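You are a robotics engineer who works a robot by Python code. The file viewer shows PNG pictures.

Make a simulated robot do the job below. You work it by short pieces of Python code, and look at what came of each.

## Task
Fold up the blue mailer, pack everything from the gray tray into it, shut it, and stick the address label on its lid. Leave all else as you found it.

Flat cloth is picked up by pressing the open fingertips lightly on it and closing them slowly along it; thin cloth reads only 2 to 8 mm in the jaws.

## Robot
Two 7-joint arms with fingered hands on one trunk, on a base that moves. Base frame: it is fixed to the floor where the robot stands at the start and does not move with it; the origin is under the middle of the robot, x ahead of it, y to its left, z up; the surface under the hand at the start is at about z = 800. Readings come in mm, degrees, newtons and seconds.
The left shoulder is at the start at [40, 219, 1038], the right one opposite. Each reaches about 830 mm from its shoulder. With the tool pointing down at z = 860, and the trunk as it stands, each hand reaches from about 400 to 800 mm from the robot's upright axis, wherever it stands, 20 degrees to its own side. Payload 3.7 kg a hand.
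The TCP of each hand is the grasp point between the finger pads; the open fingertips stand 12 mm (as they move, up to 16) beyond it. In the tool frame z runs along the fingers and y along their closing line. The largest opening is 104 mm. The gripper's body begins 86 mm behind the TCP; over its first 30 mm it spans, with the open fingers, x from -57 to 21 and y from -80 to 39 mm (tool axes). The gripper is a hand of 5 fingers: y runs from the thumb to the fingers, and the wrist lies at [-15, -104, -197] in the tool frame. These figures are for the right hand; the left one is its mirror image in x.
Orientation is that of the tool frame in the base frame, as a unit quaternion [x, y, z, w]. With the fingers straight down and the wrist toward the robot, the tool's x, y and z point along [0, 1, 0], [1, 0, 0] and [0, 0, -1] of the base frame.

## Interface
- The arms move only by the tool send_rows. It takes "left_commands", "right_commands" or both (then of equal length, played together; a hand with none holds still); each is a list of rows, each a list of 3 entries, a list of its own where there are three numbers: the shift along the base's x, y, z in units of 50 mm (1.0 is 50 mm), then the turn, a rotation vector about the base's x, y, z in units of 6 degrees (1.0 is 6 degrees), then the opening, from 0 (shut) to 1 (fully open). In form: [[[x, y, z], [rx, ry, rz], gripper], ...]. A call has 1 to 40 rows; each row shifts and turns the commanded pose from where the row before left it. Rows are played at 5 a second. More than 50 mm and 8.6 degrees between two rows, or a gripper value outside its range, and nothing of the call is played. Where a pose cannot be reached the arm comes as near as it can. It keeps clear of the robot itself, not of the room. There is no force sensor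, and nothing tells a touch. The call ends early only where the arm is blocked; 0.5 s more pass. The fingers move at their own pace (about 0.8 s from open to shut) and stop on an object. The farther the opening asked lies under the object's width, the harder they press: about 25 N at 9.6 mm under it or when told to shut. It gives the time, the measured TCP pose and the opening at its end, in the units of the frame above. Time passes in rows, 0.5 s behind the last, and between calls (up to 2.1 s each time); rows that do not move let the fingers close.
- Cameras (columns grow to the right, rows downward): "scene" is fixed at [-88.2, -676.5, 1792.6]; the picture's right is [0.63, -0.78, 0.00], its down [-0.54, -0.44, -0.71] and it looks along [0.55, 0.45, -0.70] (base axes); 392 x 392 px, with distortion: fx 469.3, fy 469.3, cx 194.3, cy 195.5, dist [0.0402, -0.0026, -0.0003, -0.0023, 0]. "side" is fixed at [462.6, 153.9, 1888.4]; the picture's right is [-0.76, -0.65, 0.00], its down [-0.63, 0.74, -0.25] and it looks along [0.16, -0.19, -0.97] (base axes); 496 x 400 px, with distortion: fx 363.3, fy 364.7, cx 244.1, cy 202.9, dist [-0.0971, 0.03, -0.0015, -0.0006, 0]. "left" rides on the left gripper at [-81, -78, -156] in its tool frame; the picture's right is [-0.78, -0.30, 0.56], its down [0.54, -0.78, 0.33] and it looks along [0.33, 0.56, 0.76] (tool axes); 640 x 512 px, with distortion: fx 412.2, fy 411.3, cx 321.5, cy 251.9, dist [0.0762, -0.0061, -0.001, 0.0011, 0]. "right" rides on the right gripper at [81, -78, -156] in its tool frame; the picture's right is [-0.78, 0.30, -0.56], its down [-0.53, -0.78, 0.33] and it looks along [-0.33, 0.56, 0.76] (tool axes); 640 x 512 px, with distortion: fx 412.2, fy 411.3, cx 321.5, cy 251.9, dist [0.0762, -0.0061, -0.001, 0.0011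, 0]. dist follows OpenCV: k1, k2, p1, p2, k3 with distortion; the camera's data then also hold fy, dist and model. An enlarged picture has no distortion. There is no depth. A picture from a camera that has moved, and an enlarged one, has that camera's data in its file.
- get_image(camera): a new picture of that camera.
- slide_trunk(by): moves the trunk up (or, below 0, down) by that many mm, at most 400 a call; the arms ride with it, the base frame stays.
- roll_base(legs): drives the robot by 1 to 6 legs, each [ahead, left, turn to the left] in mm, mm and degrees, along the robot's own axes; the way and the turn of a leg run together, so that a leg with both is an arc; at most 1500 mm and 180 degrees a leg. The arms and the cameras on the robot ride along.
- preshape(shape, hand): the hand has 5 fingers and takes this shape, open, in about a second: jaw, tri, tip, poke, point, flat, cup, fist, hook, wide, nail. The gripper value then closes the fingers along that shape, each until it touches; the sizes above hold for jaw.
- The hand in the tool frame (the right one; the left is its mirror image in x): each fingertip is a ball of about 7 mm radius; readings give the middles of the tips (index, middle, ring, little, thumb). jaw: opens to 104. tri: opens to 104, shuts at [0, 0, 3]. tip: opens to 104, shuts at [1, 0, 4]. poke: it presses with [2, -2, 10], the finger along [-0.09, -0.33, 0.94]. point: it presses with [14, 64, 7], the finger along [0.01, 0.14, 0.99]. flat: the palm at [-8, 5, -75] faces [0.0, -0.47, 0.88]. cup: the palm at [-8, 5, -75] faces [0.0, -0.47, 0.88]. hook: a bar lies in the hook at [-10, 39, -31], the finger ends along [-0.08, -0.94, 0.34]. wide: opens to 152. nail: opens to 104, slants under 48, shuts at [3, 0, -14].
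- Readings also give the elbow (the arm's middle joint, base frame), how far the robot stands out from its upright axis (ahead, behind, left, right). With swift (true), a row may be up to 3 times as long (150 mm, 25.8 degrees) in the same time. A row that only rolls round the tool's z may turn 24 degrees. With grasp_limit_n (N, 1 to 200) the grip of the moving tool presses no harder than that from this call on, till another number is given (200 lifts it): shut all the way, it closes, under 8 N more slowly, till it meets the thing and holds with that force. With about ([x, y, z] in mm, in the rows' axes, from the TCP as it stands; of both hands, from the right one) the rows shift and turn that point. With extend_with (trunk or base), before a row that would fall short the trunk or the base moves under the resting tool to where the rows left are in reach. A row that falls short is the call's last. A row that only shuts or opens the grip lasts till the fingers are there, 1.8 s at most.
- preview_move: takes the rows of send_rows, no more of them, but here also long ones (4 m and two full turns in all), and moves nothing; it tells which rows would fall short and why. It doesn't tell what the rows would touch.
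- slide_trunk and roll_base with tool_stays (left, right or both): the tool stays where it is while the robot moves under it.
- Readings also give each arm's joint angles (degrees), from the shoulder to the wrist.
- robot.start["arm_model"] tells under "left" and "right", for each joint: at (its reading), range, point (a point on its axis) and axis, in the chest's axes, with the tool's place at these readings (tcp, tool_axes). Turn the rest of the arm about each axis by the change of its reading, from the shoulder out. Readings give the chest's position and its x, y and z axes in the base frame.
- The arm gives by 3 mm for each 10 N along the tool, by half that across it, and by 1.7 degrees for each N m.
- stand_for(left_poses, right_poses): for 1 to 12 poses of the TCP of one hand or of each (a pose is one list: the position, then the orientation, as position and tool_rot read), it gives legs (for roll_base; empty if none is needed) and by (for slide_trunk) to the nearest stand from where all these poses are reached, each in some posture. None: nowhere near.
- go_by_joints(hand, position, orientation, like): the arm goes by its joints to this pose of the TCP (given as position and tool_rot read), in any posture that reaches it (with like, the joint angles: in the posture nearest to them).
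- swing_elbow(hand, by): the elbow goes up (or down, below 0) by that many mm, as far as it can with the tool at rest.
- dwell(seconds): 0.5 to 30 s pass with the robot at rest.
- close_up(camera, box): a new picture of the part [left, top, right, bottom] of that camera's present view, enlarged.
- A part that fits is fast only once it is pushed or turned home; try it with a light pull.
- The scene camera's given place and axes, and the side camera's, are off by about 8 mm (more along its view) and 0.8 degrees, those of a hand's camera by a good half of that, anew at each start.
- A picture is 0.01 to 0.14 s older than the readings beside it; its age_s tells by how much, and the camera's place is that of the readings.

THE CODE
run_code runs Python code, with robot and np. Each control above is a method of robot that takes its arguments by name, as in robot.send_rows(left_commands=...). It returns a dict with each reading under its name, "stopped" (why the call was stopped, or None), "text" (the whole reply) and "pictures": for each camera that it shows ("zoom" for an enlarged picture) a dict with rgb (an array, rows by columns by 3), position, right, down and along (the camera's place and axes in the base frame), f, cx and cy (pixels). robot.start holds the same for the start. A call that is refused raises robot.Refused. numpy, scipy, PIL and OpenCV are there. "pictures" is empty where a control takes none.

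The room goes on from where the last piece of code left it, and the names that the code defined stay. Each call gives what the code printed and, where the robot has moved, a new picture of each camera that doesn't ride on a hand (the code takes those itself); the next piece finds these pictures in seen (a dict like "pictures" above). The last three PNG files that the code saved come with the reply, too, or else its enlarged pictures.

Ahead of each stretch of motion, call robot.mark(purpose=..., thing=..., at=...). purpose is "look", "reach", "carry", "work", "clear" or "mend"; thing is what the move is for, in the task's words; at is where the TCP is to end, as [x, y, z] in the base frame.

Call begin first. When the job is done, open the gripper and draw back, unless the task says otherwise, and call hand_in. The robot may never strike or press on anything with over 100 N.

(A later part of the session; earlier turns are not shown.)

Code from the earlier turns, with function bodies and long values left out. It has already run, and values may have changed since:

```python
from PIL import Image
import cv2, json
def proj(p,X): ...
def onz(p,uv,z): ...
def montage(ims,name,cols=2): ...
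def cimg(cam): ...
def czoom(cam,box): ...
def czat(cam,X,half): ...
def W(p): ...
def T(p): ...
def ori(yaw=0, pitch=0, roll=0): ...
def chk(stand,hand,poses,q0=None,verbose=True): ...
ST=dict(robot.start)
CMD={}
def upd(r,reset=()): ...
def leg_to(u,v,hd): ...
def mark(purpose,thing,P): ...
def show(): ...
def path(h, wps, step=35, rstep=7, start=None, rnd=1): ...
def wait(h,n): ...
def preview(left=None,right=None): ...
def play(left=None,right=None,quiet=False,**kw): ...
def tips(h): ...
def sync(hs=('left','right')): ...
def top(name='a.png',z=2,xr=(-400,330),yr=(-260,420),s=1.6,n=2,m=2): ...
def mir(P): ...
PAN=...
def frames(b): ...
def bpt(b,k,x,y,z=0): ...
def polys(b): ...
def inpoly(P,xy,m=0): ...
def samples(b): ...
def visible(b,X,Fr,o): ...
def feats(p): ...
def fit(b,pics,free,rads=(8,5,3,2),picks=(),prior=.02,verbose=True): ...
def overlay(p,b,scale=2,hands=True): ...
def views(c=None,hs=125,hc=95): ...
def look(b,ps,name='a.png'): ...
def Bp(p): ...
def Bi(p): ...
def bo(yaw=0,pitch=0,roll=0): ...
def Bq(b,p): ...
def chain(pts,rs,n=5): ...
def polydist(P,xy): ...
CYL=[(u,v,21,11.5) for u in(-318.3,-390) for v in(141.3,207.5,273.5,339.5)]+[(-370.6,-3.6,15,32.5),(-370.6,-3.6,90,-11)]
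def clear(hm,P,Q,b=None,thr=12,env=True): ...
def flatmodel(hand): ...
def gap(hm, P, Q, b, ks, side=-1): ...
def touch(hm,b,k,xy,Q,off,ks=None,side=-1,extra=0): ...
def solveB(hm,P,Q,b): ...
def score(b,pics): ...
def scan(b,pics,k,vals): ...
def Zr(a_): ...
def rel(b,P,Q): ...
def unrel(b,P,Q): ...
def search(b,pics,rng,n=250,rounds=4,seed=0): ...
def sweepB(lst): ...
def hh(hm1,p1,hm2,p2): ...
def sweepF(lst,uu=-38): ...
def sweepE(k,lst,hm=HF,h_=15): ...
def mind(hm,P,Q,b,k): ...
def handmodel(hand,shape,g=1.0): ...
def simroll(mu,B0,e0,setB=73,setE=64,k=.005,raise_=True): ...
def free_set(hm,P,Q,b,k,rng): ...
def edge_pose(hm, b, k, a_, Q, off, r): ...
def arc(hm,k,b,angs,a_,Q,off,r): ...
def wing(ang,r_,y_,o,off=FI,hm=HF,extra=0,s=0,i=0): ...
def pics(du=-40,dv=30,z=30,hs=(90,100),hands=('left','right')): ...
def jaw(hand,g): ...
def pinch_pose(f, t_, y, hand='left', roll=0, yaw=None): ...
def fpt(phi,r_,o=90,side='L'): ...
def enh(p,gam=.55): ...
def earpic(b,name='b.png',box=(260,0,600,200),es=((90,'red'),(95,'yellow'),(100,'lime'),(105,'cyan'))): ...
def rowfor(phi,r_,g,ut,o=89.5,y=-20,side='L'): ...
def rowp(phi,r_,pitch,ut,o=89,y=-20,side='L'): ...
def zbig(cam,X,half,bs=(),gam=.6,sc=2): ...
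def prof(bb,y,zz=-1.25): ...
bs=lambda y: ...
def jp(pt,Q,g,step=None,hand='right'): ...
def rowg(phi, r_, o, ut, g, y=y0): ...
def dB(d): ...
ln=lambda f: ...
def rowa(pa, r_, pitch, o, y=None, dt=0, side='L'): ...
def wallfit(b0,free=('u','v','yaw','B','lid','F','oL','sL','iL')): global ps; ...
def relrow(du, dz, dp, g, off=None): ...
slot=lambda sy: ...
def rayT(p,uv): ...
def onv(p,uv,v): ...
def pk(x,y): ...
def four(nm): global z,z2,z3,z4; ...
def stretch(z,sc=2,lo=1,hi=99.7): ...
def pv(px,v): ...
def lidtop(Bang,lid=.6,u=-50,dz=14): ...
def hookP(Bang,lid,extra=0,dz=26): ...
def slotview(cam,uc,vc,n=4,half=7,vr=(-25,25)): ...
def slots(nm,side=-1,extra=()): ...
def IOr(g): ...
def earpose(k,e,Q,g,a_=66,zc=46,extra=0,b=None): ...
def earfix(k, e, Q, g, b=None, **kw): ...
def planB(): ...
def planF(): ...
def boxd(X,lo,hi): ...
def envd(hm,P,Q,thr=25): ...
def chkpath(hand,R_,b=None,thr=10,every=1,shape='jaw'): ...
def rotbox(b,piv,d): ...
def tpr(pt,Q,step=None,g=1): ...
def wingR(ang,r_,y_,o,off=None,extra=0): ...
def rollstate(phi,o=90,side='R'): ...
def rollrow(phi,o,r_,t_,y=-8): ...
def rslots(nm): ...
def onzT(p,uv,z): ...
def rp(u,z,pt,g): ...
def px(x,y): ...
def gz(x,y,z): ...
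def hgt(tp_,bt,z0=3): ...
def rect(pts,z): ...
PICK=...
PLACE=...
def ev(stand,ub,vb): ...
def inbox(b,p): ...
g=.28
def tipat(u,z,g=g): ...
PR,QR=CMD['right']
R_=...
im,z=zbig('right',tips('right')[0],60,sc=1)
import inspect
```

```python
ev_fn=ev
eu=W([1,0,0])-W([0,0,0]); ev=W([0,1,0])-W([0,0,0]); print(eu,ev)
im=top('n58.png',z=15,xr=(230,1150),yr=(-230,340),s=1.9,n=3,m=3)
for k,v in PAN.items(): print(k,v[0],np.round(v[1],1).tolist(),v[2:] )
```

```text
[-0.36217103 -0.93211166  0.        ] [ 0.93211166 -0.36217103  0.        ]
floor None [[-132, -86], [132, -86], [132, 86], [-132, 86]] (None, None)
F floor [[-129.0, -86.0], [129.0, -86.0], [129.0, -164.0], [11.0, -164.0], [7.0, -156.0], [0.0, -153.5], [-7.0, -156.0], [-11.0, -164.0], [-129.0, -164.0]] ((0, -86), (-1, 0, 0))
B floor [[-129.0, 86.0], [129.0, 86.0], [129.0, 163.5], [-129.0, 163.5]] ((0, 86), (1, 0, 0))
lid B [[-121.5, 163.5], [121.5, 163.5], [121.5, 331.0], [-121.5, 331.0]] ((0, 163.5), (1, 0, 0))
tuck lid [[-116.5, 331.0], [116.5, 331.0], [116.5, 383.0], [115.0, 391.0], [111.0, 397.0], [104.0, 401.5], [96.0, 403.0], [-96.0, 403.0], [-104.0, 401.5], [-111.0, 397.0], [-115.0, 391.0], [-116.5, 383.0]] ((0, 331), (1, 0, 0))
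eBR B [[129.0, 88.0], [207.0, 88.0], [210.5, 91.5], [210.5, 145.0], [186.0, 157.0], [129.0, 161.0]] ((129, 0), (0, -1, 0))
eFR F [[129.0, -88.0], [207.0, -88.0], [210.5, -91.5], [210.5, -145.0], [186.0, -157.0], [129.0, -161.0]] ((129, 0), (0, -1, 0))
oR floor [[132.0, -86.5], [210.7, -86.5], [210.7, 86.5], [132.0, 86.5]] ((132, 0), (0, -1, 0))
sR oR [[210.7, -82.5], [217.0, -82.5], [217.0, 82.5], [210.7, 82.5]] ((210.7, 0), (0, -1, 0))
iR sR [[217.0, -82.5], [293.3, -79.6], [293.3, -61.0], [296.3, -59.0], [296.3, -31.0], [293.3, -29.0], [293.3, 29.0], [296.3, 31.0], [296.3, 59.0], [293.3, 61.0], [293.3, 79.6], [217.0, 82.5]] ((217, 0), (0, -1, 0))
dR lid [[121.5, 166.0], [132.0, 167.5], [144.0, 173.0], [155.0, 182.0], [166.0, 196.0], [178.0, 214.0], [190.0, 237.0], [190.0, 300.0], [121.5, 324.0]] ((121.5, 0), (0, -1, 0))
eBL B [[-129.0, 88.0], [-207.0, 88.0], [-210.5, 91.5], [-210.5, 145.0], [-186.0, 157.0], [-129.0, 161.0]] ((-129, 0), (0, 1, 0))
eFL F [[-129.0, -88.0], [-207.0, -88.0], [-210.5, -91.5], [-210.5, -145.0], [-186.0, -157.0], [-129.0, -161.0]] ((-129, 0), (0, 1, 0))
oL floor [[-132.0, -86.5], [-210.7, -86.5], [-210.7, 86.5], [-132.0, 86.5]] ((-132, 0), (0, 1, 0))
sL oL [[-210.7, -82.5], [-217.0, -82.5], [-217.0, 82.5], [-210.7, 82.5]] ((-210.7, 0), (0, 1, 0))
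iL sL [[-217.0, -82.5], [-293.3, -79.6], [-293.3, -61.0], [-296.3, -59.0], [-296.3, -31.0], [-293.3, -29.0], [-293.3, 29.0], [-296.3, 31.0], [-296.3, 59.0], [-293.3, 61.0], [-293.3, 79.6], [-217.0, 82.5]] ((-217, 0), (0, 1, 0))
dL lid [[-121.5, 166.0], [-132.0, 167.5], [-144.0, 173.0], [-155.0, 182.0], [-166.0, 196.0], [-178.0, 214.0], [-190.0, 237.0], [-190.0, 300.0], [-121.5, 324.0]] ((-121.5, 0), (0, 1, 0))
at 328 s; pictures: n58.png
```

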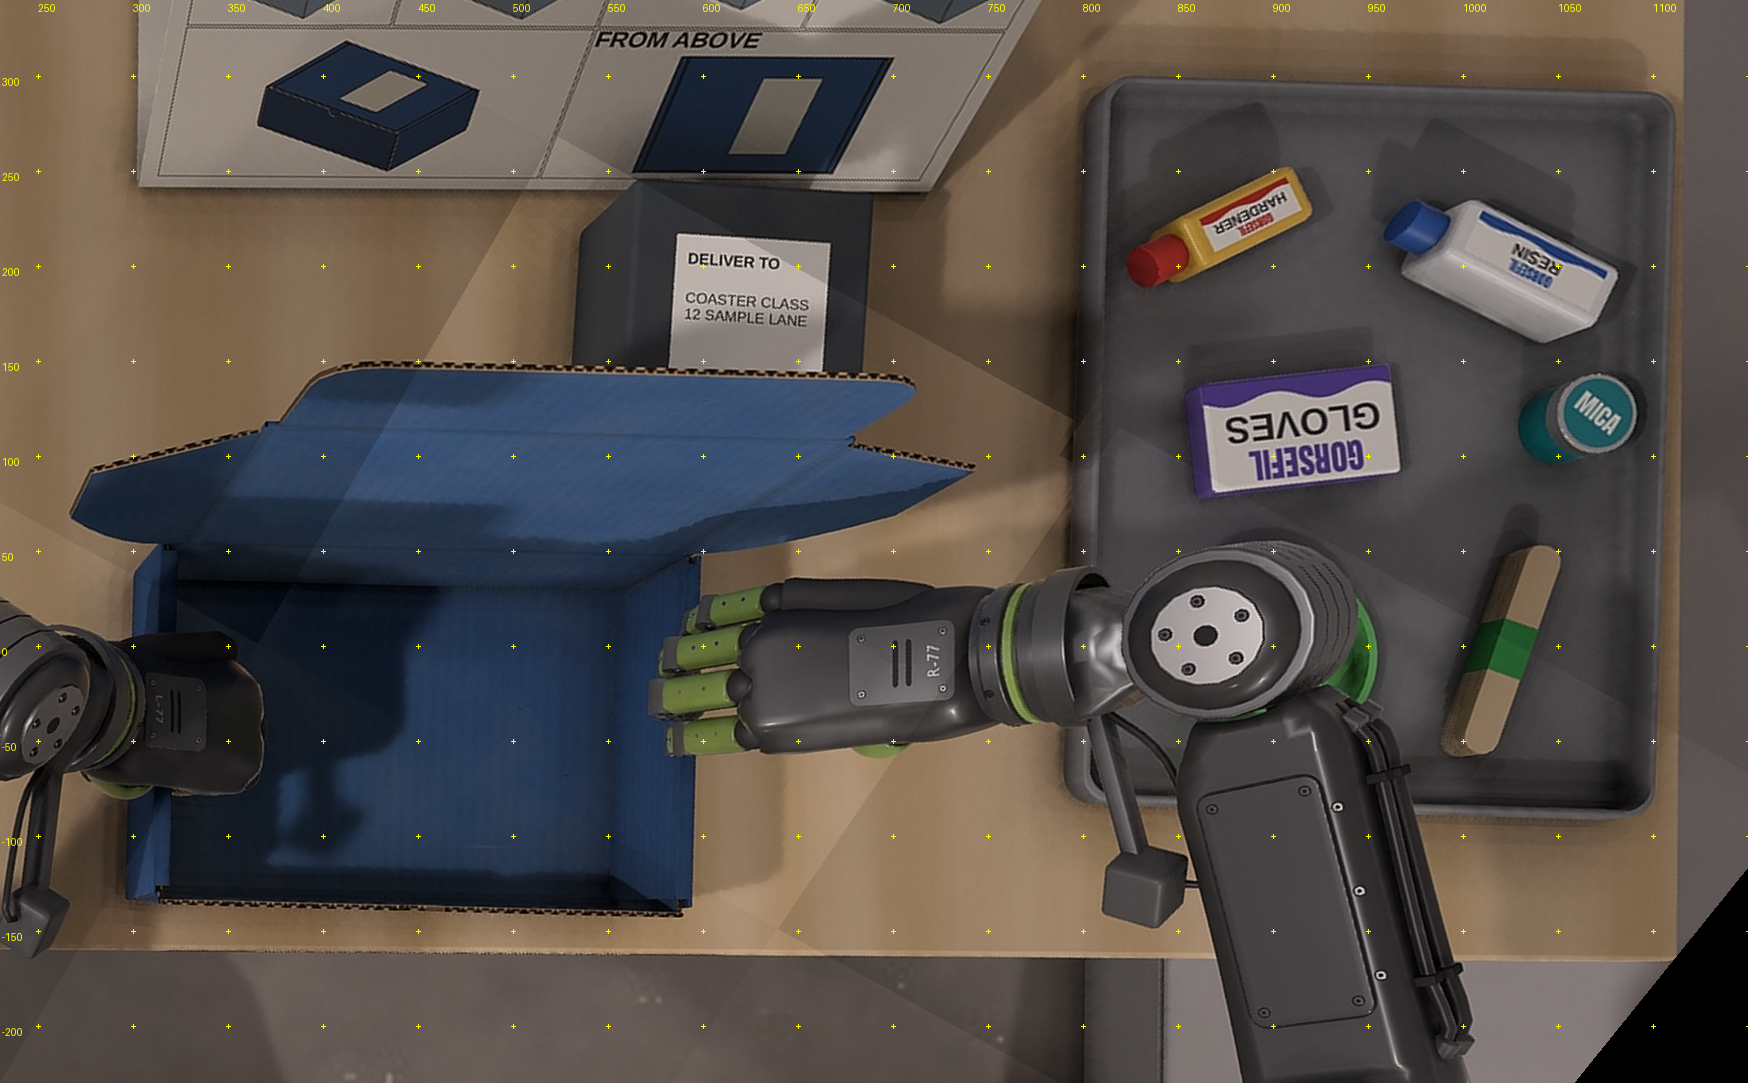

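```python
print(CYL)
stand2=(595,-495,-2,150)
for k in PICK:
    p,y,pt=PICK[k]; q,y2,pt2=PLACE[k]
    chk(stand2,'right',[(k+' pick',(np.array(p,float),ori(y,pt))),(k+' place',(Bp(q),bo(y2,pt2)))],q0=np.array(ST['right_joint angles']))
R=path('right',[((583,-55,100),None,None,12),((600,-58,135),None,None,25),((675,-70,150),ori(80),.4,30)])
chkpath('right',R,thr=6)
r=preview(right=R)
```

```text
[(-318.3, 141.3, 21, 11.5), (-318.3, 207.5, 21, 11.5), (-318.3, 273.5, 21, 11.5), (-318.3, 339.5, 21, 11.5), (-390, 141.3, 21, 11.5), (-390, 207.5, 21, 11.5), (-390, 273.5, 21, 11.5), (-390, 339.5, 21, 11.5), (-370.6, -3.6, 15, 32.5), (-370.6, -3.6, 90, -11)]
right sticks pick err 0.0 margin 38 [ 48.  52. -47.  53. 103. -77. -86.] elbow [ 201. -461. -125.] wrist [ 486. -512. -175.]
right sticks place err 0.0 margin 21 [ 59.  -2. -78.  67.  74. -55. -30.] elbow [ 312. -186. -157.] wrist [ 444.   75. -175.]
right mould pick err 0.0 margin 42 [ 47.  62. -68. 102.  46. -46.  37.] elbow [ 163. -491. -106.] wrist [ 398. -330. -176.]
right mould place err 0.0 margin 3 [ 58. -20. -88.  62.  23. -74.  73.] elbow [ 286.  -90. -152.] wrist [ 339.  197. -176.]
right mica pick err 0.0 margin 37 [ 55.  44. -47.  39.  92. -48. -47.] elbow [ 242. -427. -125.] wrist [ 521. -503. -181.]
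right mica place err 0.0 margin 9 [ 56. -14. -86.  71.  19. -67.  61.] elbow [ 291. -124. -167.] wrist [ 339.  165. -178.]
right gloves pick err 0.0 margin 67 [ 59.  44. -71.  70.  57. -45.  23.] elbow [ 247. -427. -116.] wrist [ 517. -327. -176.]
right gloves place err 0.0 margin 21 [ 60.  -2. -89.  84.  23. -86.  87.] elbow [ 311. -189. -159.] wrist [ 350.  102. -176.]
right resin pick err 0.0 margin 40 [ 62.  33. -66.  42.  33. -41.  50.] elbow [ 287. -374. -121.] wrist [ 572. -356. -188.]
right resin place err 0.0 margin 21 [ 64.  -2. -97.  96.  27. -93.  99.] elbow [ 321. -190. -141.] wrist [ 290.  101. -165.]
right hard pick err 0.8 margin 6 [ 69.  13. -46.   8.  90. -40. -59.] elbow [ 334. -278.  -98.] wrist [ 608. -332. -190.]
right hard place err 1318.8 margin 0 [ 170.  -23.   -5.    2.  125. -115. -172.] elbow [ 69. -92. 291.] wrist [125.  21. 556.]
[148.  -1.  90.] [90.  0.  0.] 0.28 ['index/oR+ -0', 'middle/oR+ 0', 'ring/oR+ 4', 'index/sR- -3', 'middle/sR- -3', 'ring/sR- 1', 'index/iR+ -3', 'middle/iR+ -3', 'ring/iR- 1'] []
[148.  -1. 100.] [90.  0.  0.] 0.28 [] []
[157.  -2. 118.] [90.  0.  0.] 0.28 [] []
[169.  -4. 132.] [90.  0.  0.] 0.28 [] []
[190.  -7. 140.] [87.  0.  0.] 0.32 [] []
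[215. -10. 145.] [83.  0.  0.] 0.36 [] []
[241. -13. 150.] [80.  0.  0.] 0.4 [] []
preview 7 every row is in reach
right fingertips at the last pose, as now bent (base frame): [[365.0, -389.0, 946.0], [378.0, -398.0, 947.0], [394.0, -404.0, 949.0], [407.0, -411.0, 962.0], [347.0, -428.0, 947.0]]
at 328 s; pictures: scene, side
```

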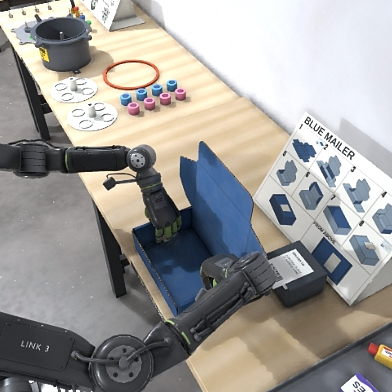

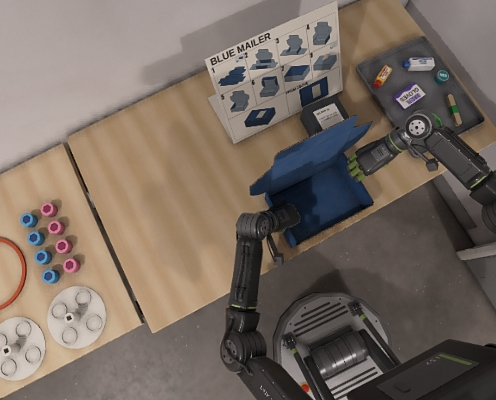

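```python
mark('clear','blue mailer',(675,-70,150))
r=play(right=R)
rslots('n59.png')
p=cimg('side')
for uv in [(456,210),(470,240),(458,256),(495,200),(495,300),(274,340),(330,293),(390,330)]:
    print(uv,[T(onz(p,uv,z)).round(0) for z in (0,300,780)])
```

```text
left P [310.  -63.6  18.4] ypr [-89.9   0.   -0.2] w 3.3 jaw dev [-1.   0.2 -0.6] 0.3deg q [47, 20, -45, 71, 74, -75, -55]
right P [674.8 -70.2 150.2] ypr [80.   0.2  0.1] w 38.9 jaw dev [-0.2 -0.2  0.2] 0.2deg q [72, 47, -64, 62, 109, -84, -74]
stand [ 334.  -592.    -4.6  151.4] t 330.5
left -1.85; left -1.85; side -0.41; side -0.41; (456, 210) [array([1341., -364., -800.]), array([1146., -335., -500.]), array([ 836., -289.,  -20.])]
(470, 240) [array([1311., -538., -800.]), array([1122., -482., -500.]), array([ 818., -392.,  -20.])]
(458, 256) [array([1200., -574., -800.]), array([1028., -512., -500.]), array([ 753., -413.,  -20.])]
(495, 200) [array([1579., -430., -800.]), array([1347., -391., -500.]), array([ 976., -328.,  -20.])]
(495, 300) [array([1243., -865., -800.]), array([1064., -758., -500.]), array([ 778., -585.,  -20.])]
(274, 340) [array([ 127., -453., -800.]), array([ 125., -410., -500.]), array([ 121., -342.,  -20.])]
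(330, 293) [array([ 492., -393., -800.]), array([ 432., -359., -500.]), array([ 336., -306.,  -20.])]
(390, 330) [array([ 665., -703., -800.]), array([ 578., -621., -500.]), array([ 438., -489.,  -20.])]
at 331 s; pictures: scene, side, n59.png
```

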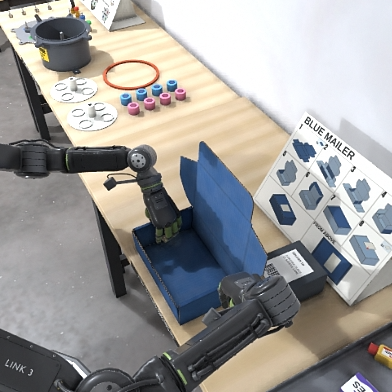

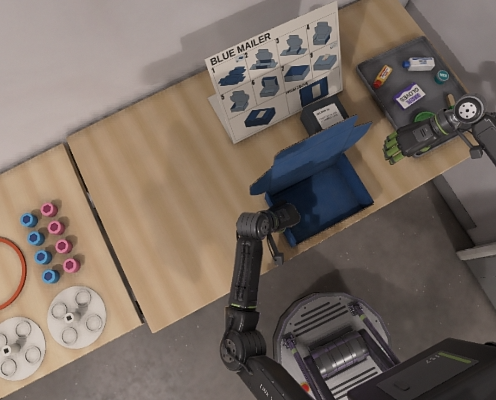

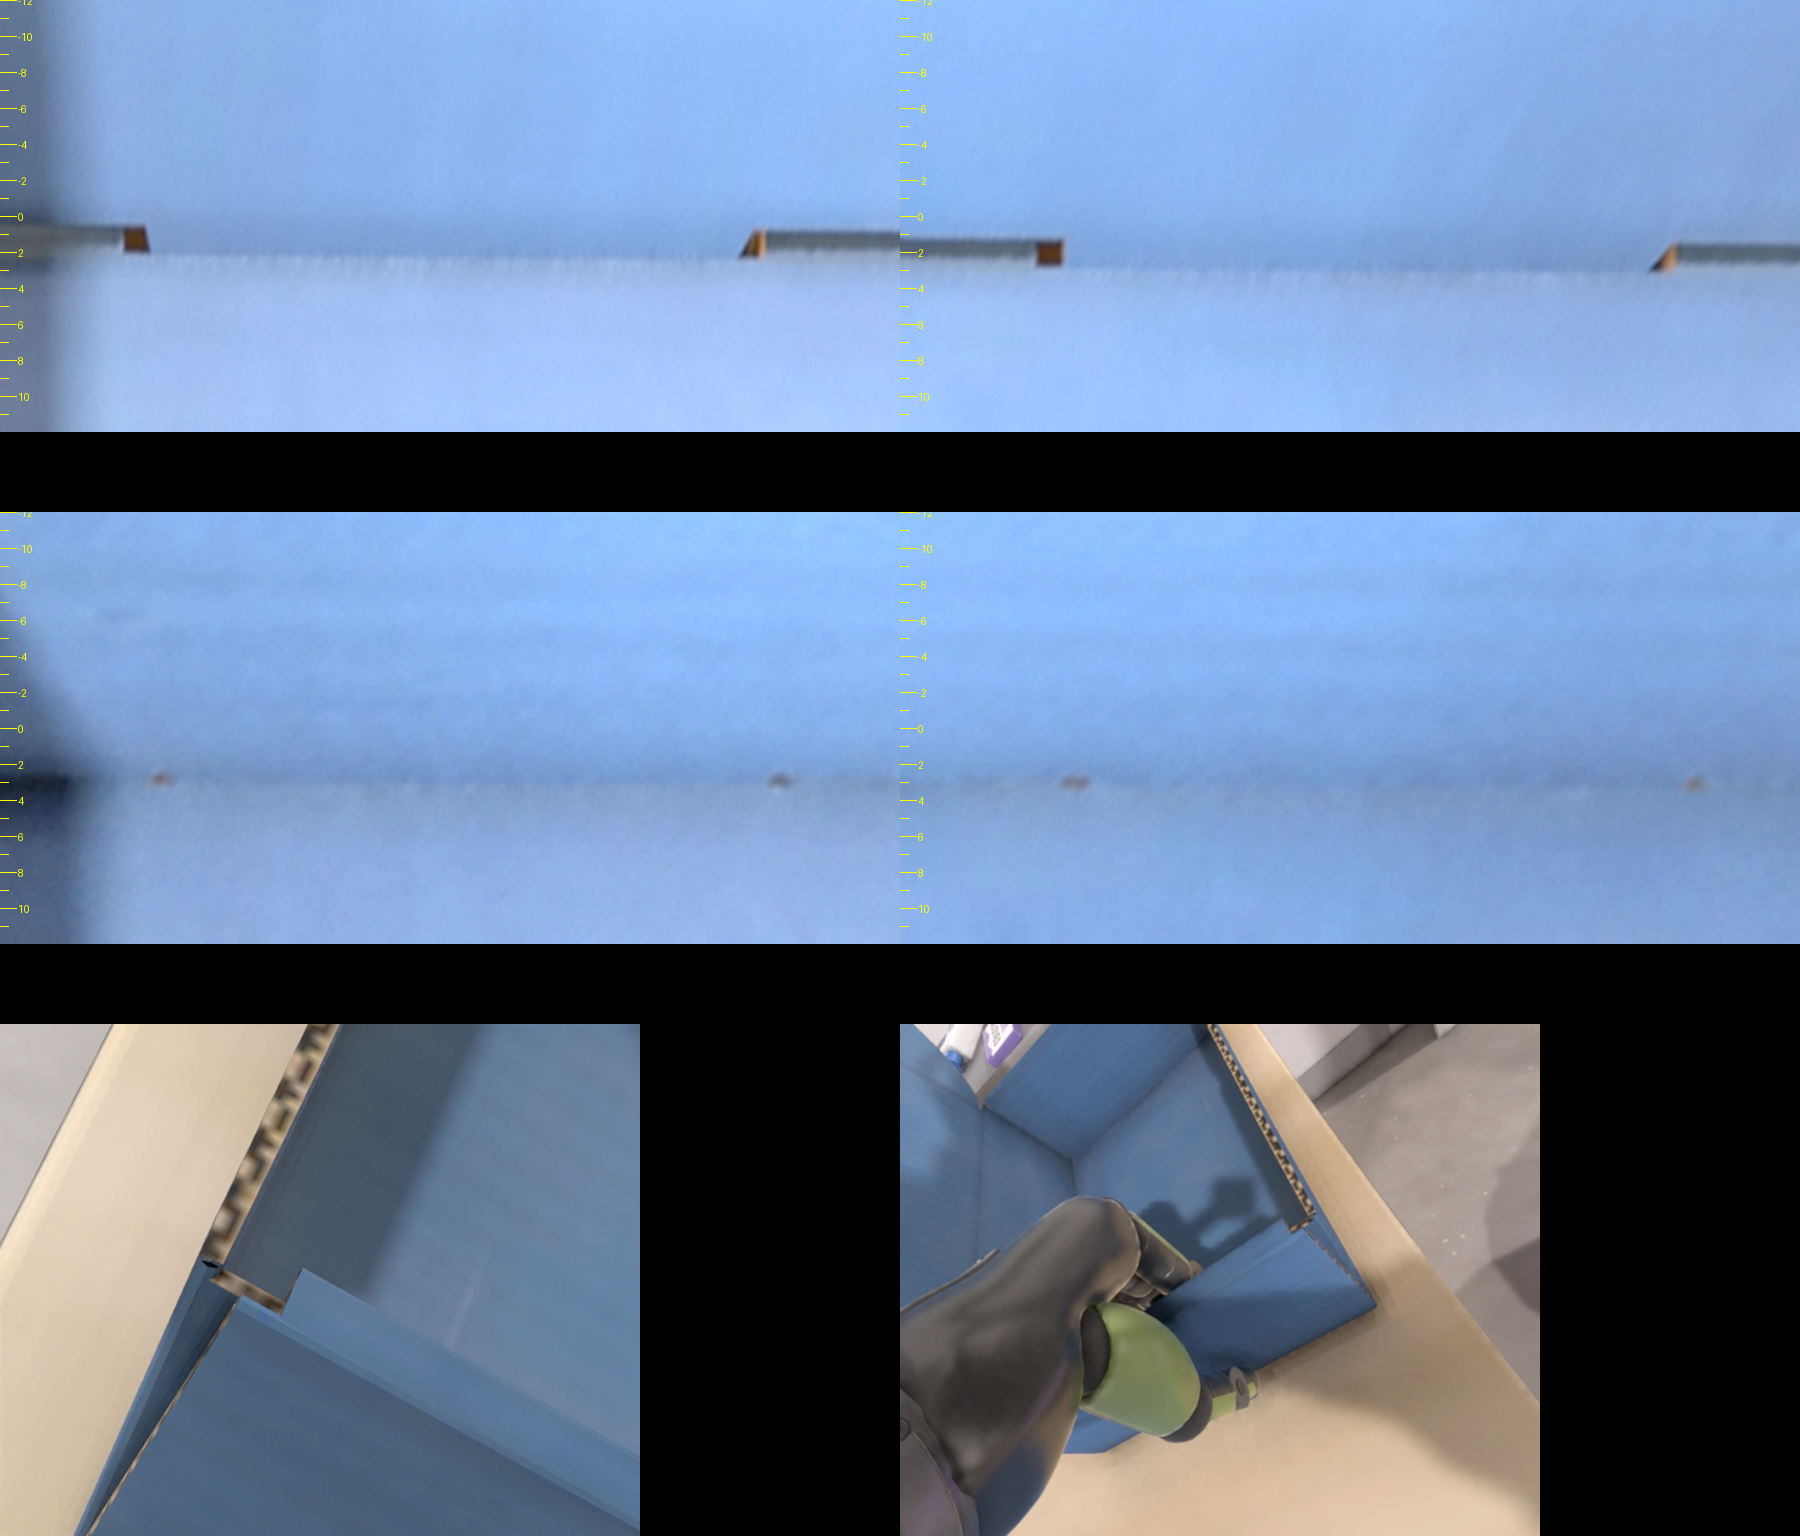

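```python
z=czoom('side',[356,120,496,330])
im=Image.fromarray(enh(z,.6)['rgb']).resize((z['rgb'].shape[1]*3,z['rgb'].shape[0]*3),Image.LANCZOS); im.save('n60.png')
print({k:v for k,v in ST.items() if 'stand' in k or 'elbow' in k or 'out' in k})
print(T(ST['right_elbow']) if 'right_elbow' in ST else list(ST))
L=path('left',[((310.5,-64,19),None,.25,10),((310.5,-64,19),None,.25),((310,-64,105),None,None,25),((290,-64,135),None,None,25),((200,-60,150),None,None,35)])
chkpath('left',L,thr=8)
r=preview(left=L)
for st in [(595,-495,-2,150),(600,-480,-4.6,150),(600,-480,-4.6,110),(600,-470,-4.6,150),(580,-480,-8,150)]:
    print(st)
    for k in PICK:
        p,y,pt=PICK[k]; q,y2,pt2=PLACE[k]
        o=chk(st,'right',[(k+' pick',(np.array(p,float),ori(y,pt)))],q0=np.array(ST['right_joint angles']),verbose=False)+chk(st,'right',[(k+' place',(Bp(q),bo(y2,pt2)))],q0=np.array([60,-2,-89,84,23,-70,60.]),verbose=False)
        print('  ',k,np.round(o).tolist(),end='')
    print()
    chk(st,'left',[('hover',(np.array([200,-60,150.]),ori(-90)))],q0=np.array(ST['left_joint angles']))
```

```text
{'left_elbow': [380.6, 261.6, 994.3], 'right_elbow': [37.3, -411.2, 1127.7], 'stands out': [613.0, 325.0, 390.0, 514.0], "left joints allow a turn about the tool's z of": [50.0, -160.0], "right joints allow a turn about the tool's z of": [250.0, -50.0]}
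[ 792.98264391 -369.35474739  327.7       ]
[-124.  -17.   19.] [-90.   0.   0.] 0.25 ['index/floor+ 6', 'middle/floor+ 6', 'thumb/eFL- 7', 'thumb/oL- 3', 'thumb/sL- 5', 'thumb/table 8'] []
[-124.  -17.   24.] [-90.   0.   0.] 0.25 ['thumb/eFL- 7', 'thumb/oL- 3', 'thumb/sL- 6'] []
[-124.  -17.   40.] [-90.   0.   0.] 0.25 ['thumb/eFL- 8', 'thumb/oL- 4', 'thumb/sL- 7'] []
[-124.  -17.   62.] [-90.   0.   0.] 0.25 ['thumb/eFL- 8', 'thumb/oL- 4', 'thumb/sL- 5'] []
[-124.  -17.   84.] [-90.   0.   0.] 0.25 ['thumb/oL- 4', 'thumb/sL- 4'] []
[-127.  -17.  103.] [-90.   0.   0.] 0.25 [] []
[-134.  -17.  120.] [-90.   0.   0.] 0.25 [] []
[-149.  -17.  132.] [-90.   0.   0.] 0.25 [] []
[-174.  -17.  140.] [-90.   0.   0.] 0.25 [] []
[-205.  -17.  145.] [-90.   0.   0.] 0.25 [] []
[-235.  -16.  150.] [-90.   0.   0.] 0.25 [] []
preview 11 every row is in reach
left fingertips at the last pose, as now bent (base frame): [[533.0, 28.0, 946.0], [548.0, 21.0, 946.0], [564.0, 14.0, 950.0], [577.0, 7.0, 962.0], [546.0, 45.0, 947.0]]
(595, -495, -2, 150)
   sticks [[0.0, 39.0], [0.0, 21.0]]   mould [[0.0, 42.0], [0.0, 3.0]]   mica [[0.0, 37.0], [0.0, 9.0]]   gloves [[0.0, 67.0], [0.0, 21.0]]   resin [[0.0, 40.0], [0.0, 21.0]]   hard [[1.0, 6.0], [0.0, 22.0]]
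left hover err 0.0 margin 26 [ 55.  72. -51.  80. 116. -89. -83.] elbow [137. 517. -53.] wrist [430. 515. -41.]
(600, -480, -4.6, 150)
   sticks [[0.0, 39.0], [0.0, 18.0]]   mould [[0.0, 41.0], [8.0, 0.0]]   mica [[0.0, 42.0], [0.0, 6.0]]   gloves [[0.0, 65.0], [0.0, 18.0]]   resin [[0.0, 44.0], [0.0, 18.0]]   hard [[0.0, 21.0], [0.0, 18.0]]
left hover err 0.0 margin 27 [ 38.  78. -35.  85. 117. -88. -83.] elbow [ 97. 528. -49.] wrist [391. 538. -41.]
(600, -480, -4.6, 110)
   sticks [[0.0, 38.0], [0.0, 19.0]]   mould [[0.0, 37.0], [0.0, 0.0]]   mica [[0.0, 48.0], [0.0, 6.0]]   gloves [[0.0, 65.0], [0.0, 18.0]]   resin [[0.0, 50.0], [0.0, 16.0]]   hard [[0.0, 32.0], [0.0, 18.0]]
left hover err 0.0 margin 24 [ 49.  80. -42.  86. 120. -91. -80.] elbow [ 99. 530. -33.] wrist [391. 538.  -1.]
(600, -470, -4.6, 150)
   sticks [[0.0, 40.0], [0.0, 19.0]]   mould [[0.0, 38.0], [1.0, 0.0]]   mica [[0.0, 46.0], [0.0, 6.0]]   gloves [[0.0, 67.0], [0.0, 18.0]]   resin [[0.0, 49.0], [0.0, 18.0]]   hard [[0.0, 31.0], [0.0, 18.0]]
left hover err 0.0 margin 28 [ 31.  80. -29.  88. 118. -87. -83.] elbow [ 87. 530. -47.] wrist [381. 537. -41.]
(580, -480, -8, 150)
   sticks [[0.0, 36.0], [0.0, 17.0]]   mould [[0.0, 45.0], [0.0, 0.0]]   mica [[0.0, 26.0], [0.0, 7.0]]   gloves [[0.0, 61.0], [0.0, 18.0]]   resin [[0.0, 33.0], [0.0, 19.0]]   hard [[24.0, 15.0], [0.0, 19.0]]
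left hover err 0.0 margin 31 [ 12.  82. -12.  91. 119. -84. -81.] elbow [ 67. 533. -42.] wrist [361. 540. -41.]
at 331 s; pictures: scene, side, n60.png
```

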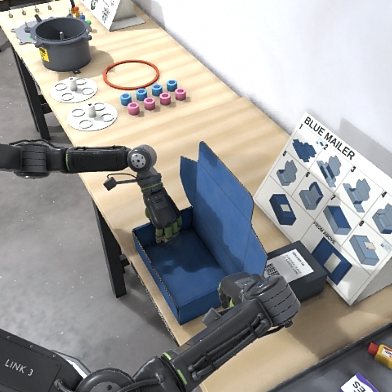

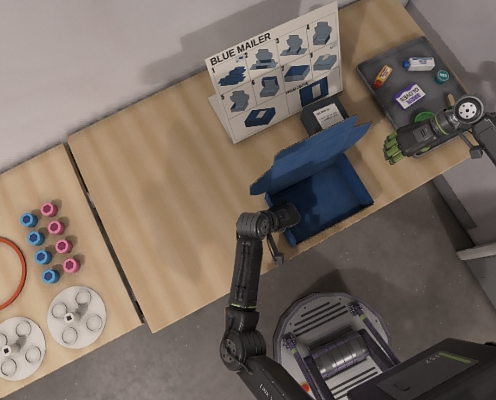

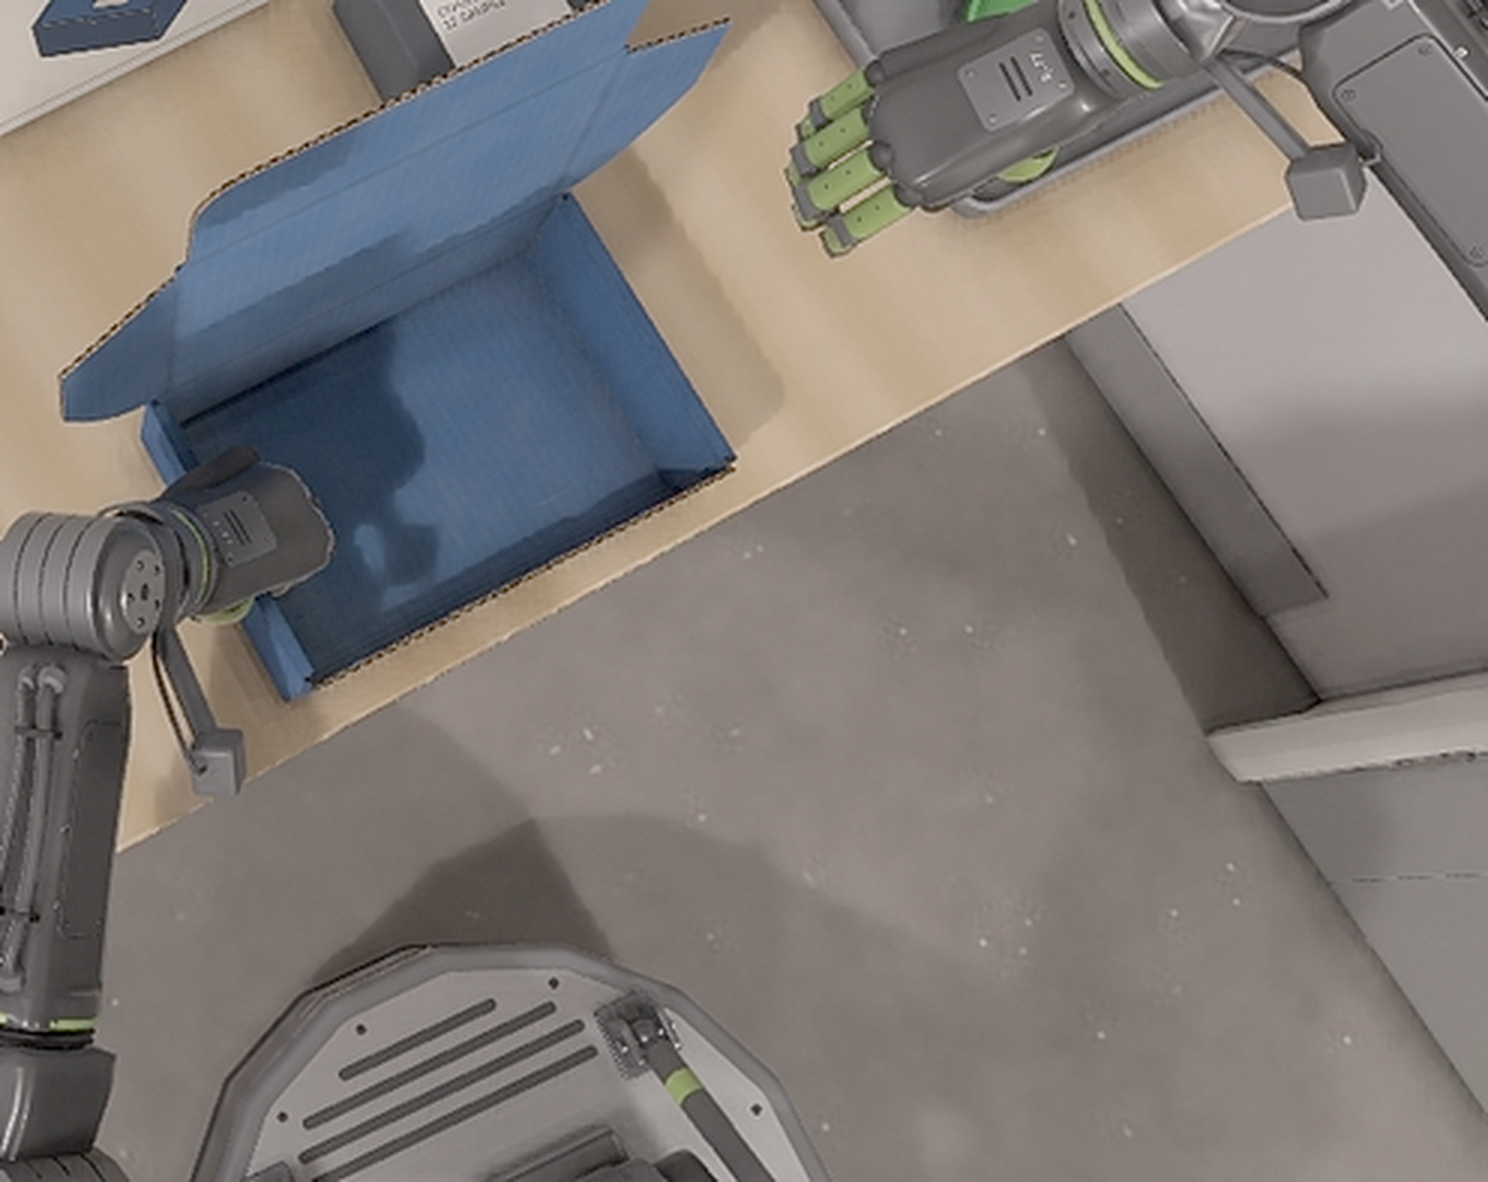

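```python
mark('clear','blue mailer',(200,-60,150))
r=play(left=L)
if not r.get('stopped'):
    lg=leg_to(595,-485,-2); print(lg)
    mark('reach','stir sticks in the gray tray',(912,52,150))
    r=robot.roll_base(legs=[lg],tool_stays='left'); print(r['text'][:500]); upd(r,reset=('left','right')); sync(); show()
    montage([Image.fromarray(enh(cimg(c),.7)['rgb']) for c in ('left','right')],'n61.png',2)
```

```text
left P [201.3 -60.5 149.9] ypr [-89.9   0.2  -0.3] w 26.6 jaw dev [ 1.3 -0.5 -0.1] 0.4deg q [55, 34, -37, 82, 86, -91, -52]
right P [674.7 -70.1 149.9] ypr [80.   0.2  0.1] w 38.9 jaw dev [-0.3 -0.1 -0.1] 0.2deg q [73, 47, -64, 62, 109, -85, -74]
stand [ 333.9 -591.9   -4.6  147.9] t 334.0
[121.70851120699376, -254.5438930416313, 2.56641353966603]
time_s: 340.1
left_position: [540.0, 27.6, 949.4]
left_tool_rot: [0.983, -0.184, -0.001, 0.001]
left_gripper_width: 26.6
left_shape: jaw
left_fingertips: [[-5.5, 19.5, 4.5], [11.2, 20.1, 3.3], [28.1, 20.1, 0.1], [43.4, 22.1, -12.0], [0.0, -20.6, 2.9]]
left_joint angles: [34.6, 66.1, -20.4, 83.8, 105.6, -97.7, -78.0]
left_elbow: [324.2, 227.8, 1089.4]
right_position: [383.8, -673.6, 950.3]
right_tool_rot: [0.25, 0.968, 0.002, -0.001]
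right_gripper_width: 38.9
right_shape: jaw
right_fingertips: [[
left sync [ 1.5 -0.   0.4]
right sync [ 2.6 -0.2 -0.3]
left P [201.9 -59.7 149.4] ypr [-90.    0.1  -0.1] w 26.6 jaw dev [-1.5  0.  -0.4] 0.0deg q [35, 66, -20, 84, 106, -98, -78]
right P [912.1  48.7 150.3] ypr [82.3  0.2  0.2] w 38.9 jaw dev [-2.6  0.2  0.3] 0.0deg q [73, 47, -64, 62, 109, -85, -74]
stand [ 589.4 -485.6   -2.5  149.9] t 340.1
at 340 s; pictures: scene, side, n61.png
```

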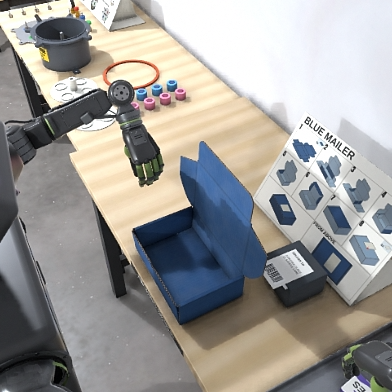

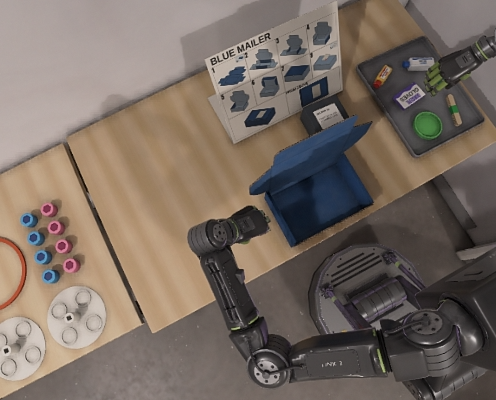

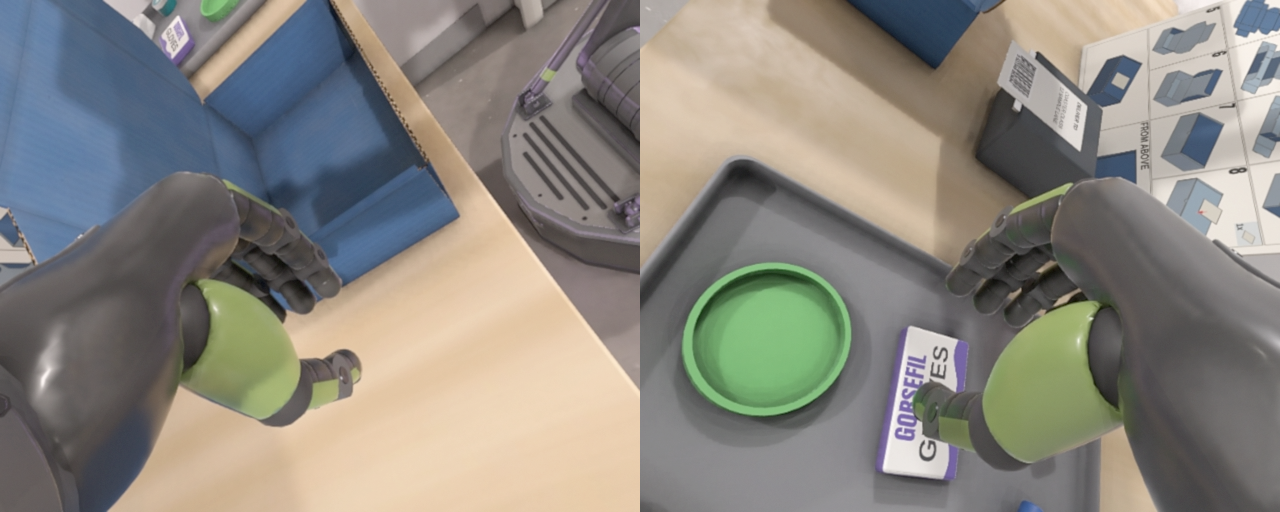

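```python
RC0=cimg('right')
im1,zm=zbig('right',[906,-6,15],110,sc=1)
im2,zl=zbig('right',[595,120,70],70,sc=1)
im3,zs=zbig('side',[960,30,15],48,sc=2)
im4,zs2=zbig('side',[950,190,15],48,sc=2)
montage([im1,im2,im3,im4],'n62.png',2)
```

```text
at 340 s; pictures: n62.png
```

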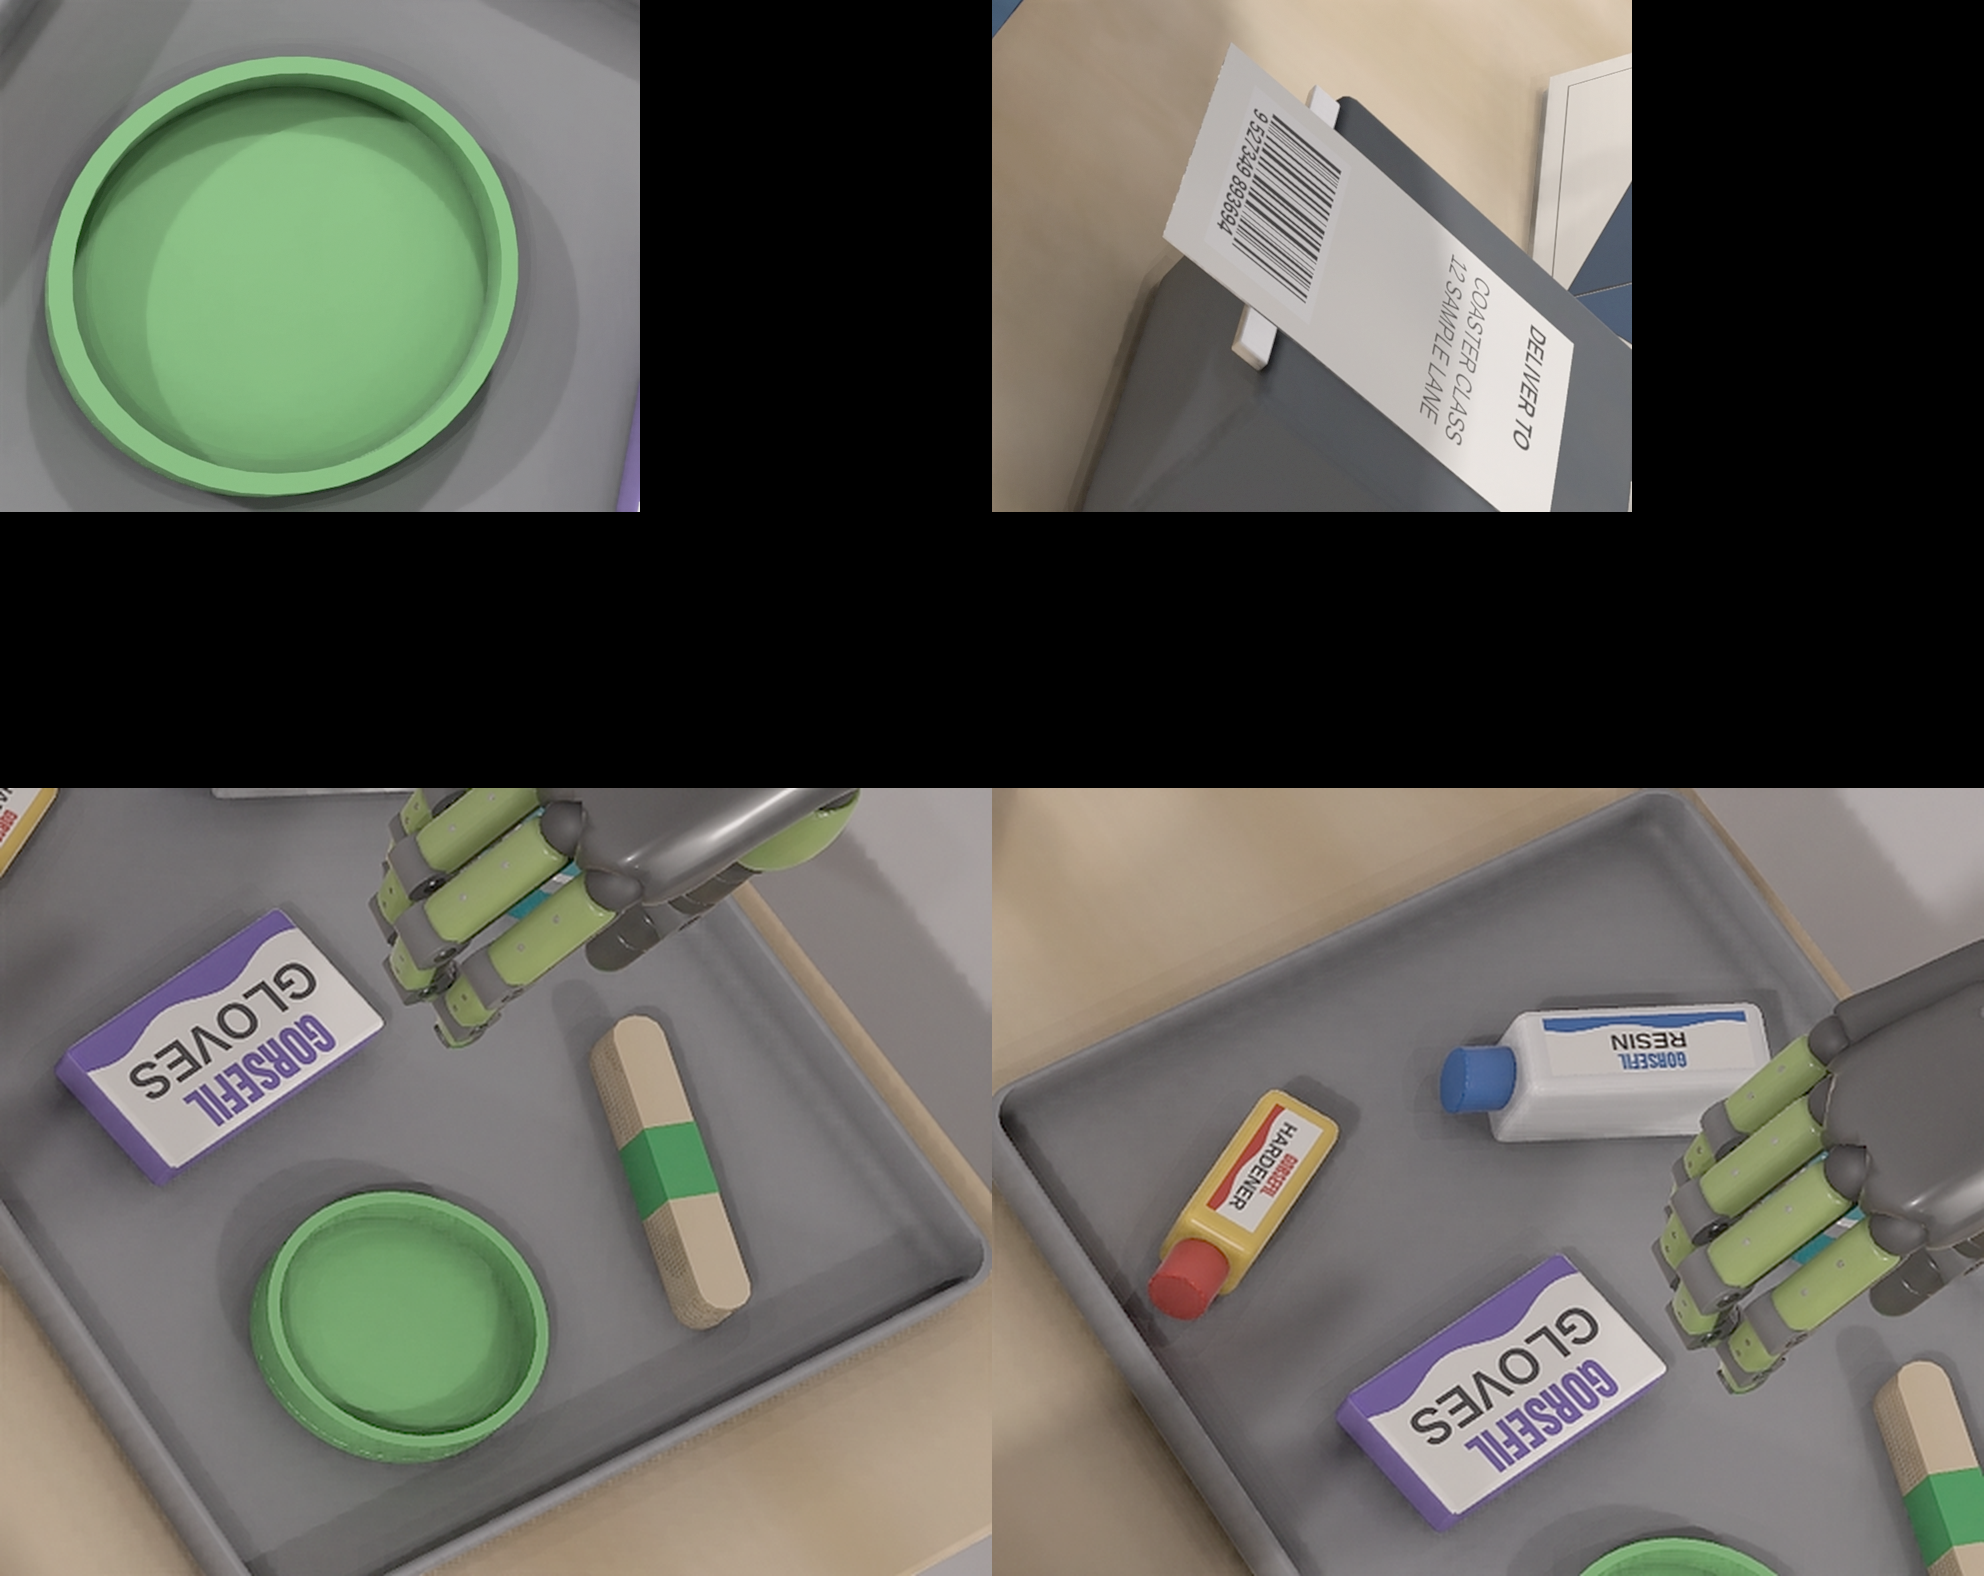

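```python
def circ(X):
    A=np.c_[2*X[:,0],2*X[:,1],np.ones(len(X))]; s=np.linalg.lstsq(A,(X[:,:2]**2).sum(1),rcond=None)[0]; return np.array([s[0],s[1],np.sqrt(s[2]+s[0]**2+s[1]**2)])
def oz(p,uv,z): return T(onz(p,uv,800+z))
def s2(x,y,ox=0,oy=0,sc=2): return ((x-ox+.5)/sc-.5,(y-oy+.5)/sc-.5)
pm=[(295,57),(518,262),(272,493),(49,292),(130,128),(455,118),(455,420),(108,428)]
def greenedge(z):
    c=z['rgb'].astype(float); m=((c[...,1]>c[...,0]*1.25)&(c[...,1]>c[...,2]*1.25)).astype(np.uint8)
    cs,_=cv2.findContours(m,cv2.RETR_EXTERNAL,cv2.CHAIN_APPROX_NONE); return max(cs,key=cv2.contourArea)[:,0]
e1=greenedge(zm); e2=greenedge(zs)
from scipy.optimize import least_squares
def silh(p,e,c,R,z0,z1):
    t=np.linspace(0,2*np.pi,90); X=np.r_[np.c_[c[0]+R*np.cos(t),c[1]+R*np.sin(t),0*t+z0],np.c_[c[0]+R*np.cos(t),c[1]+R*np.sin(t),0*t+z1]]
    hl=cv2.convexHull(proj(p,W(X)).astype(np.float32)); return np.array([cv2.pointPolygonTest(hl,(float(x),float(y)),True) for x,y in e[::8]])
o=least_squares(lambda x:np.r_[silh(zm,e1,x[:2],x[2],x[3],x[4]),silh(zs,e2,x[5:7],x[2],x[3],x[4])*2,(x[3]-3)*3],[906,-6,48,3,17,906,-6],diff_step=1e-3,x_scale=1)
print(o.x.round(1),np.sqrt(np.mean(o.fun**2)))
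# gloves top corners
zg=czat('right',W([914,115,15]),100); Image.fromarray(enh(zg,.7)['rgb']).resize((1280,1024),Image.LANCZOS).save('n63.png')
for uv in [(278,909),(384,1022),(170,1170),(65,1052)]: print(oz(zs,s2(*uv,0,788),18).round(1))
for uv in [(636,1016),(730,1309)]: print('sticks',oz(zs,s2(*uv,0,788),21).round(1))
```

```text
[903.6  -6.7  48.6   2.8  15.1 906.4  -4.8] 0.6990157000510292
[957.9 146.8  18. ]
[964.4  91.8  18. ]
[865.   80.6  18. ]
[859.1 136.3  18. ]
sticks [1041.2   50.3   21. ]
sticks [1001.3  -56.5   21. ]
at 340 s; pictures: n63.png
```

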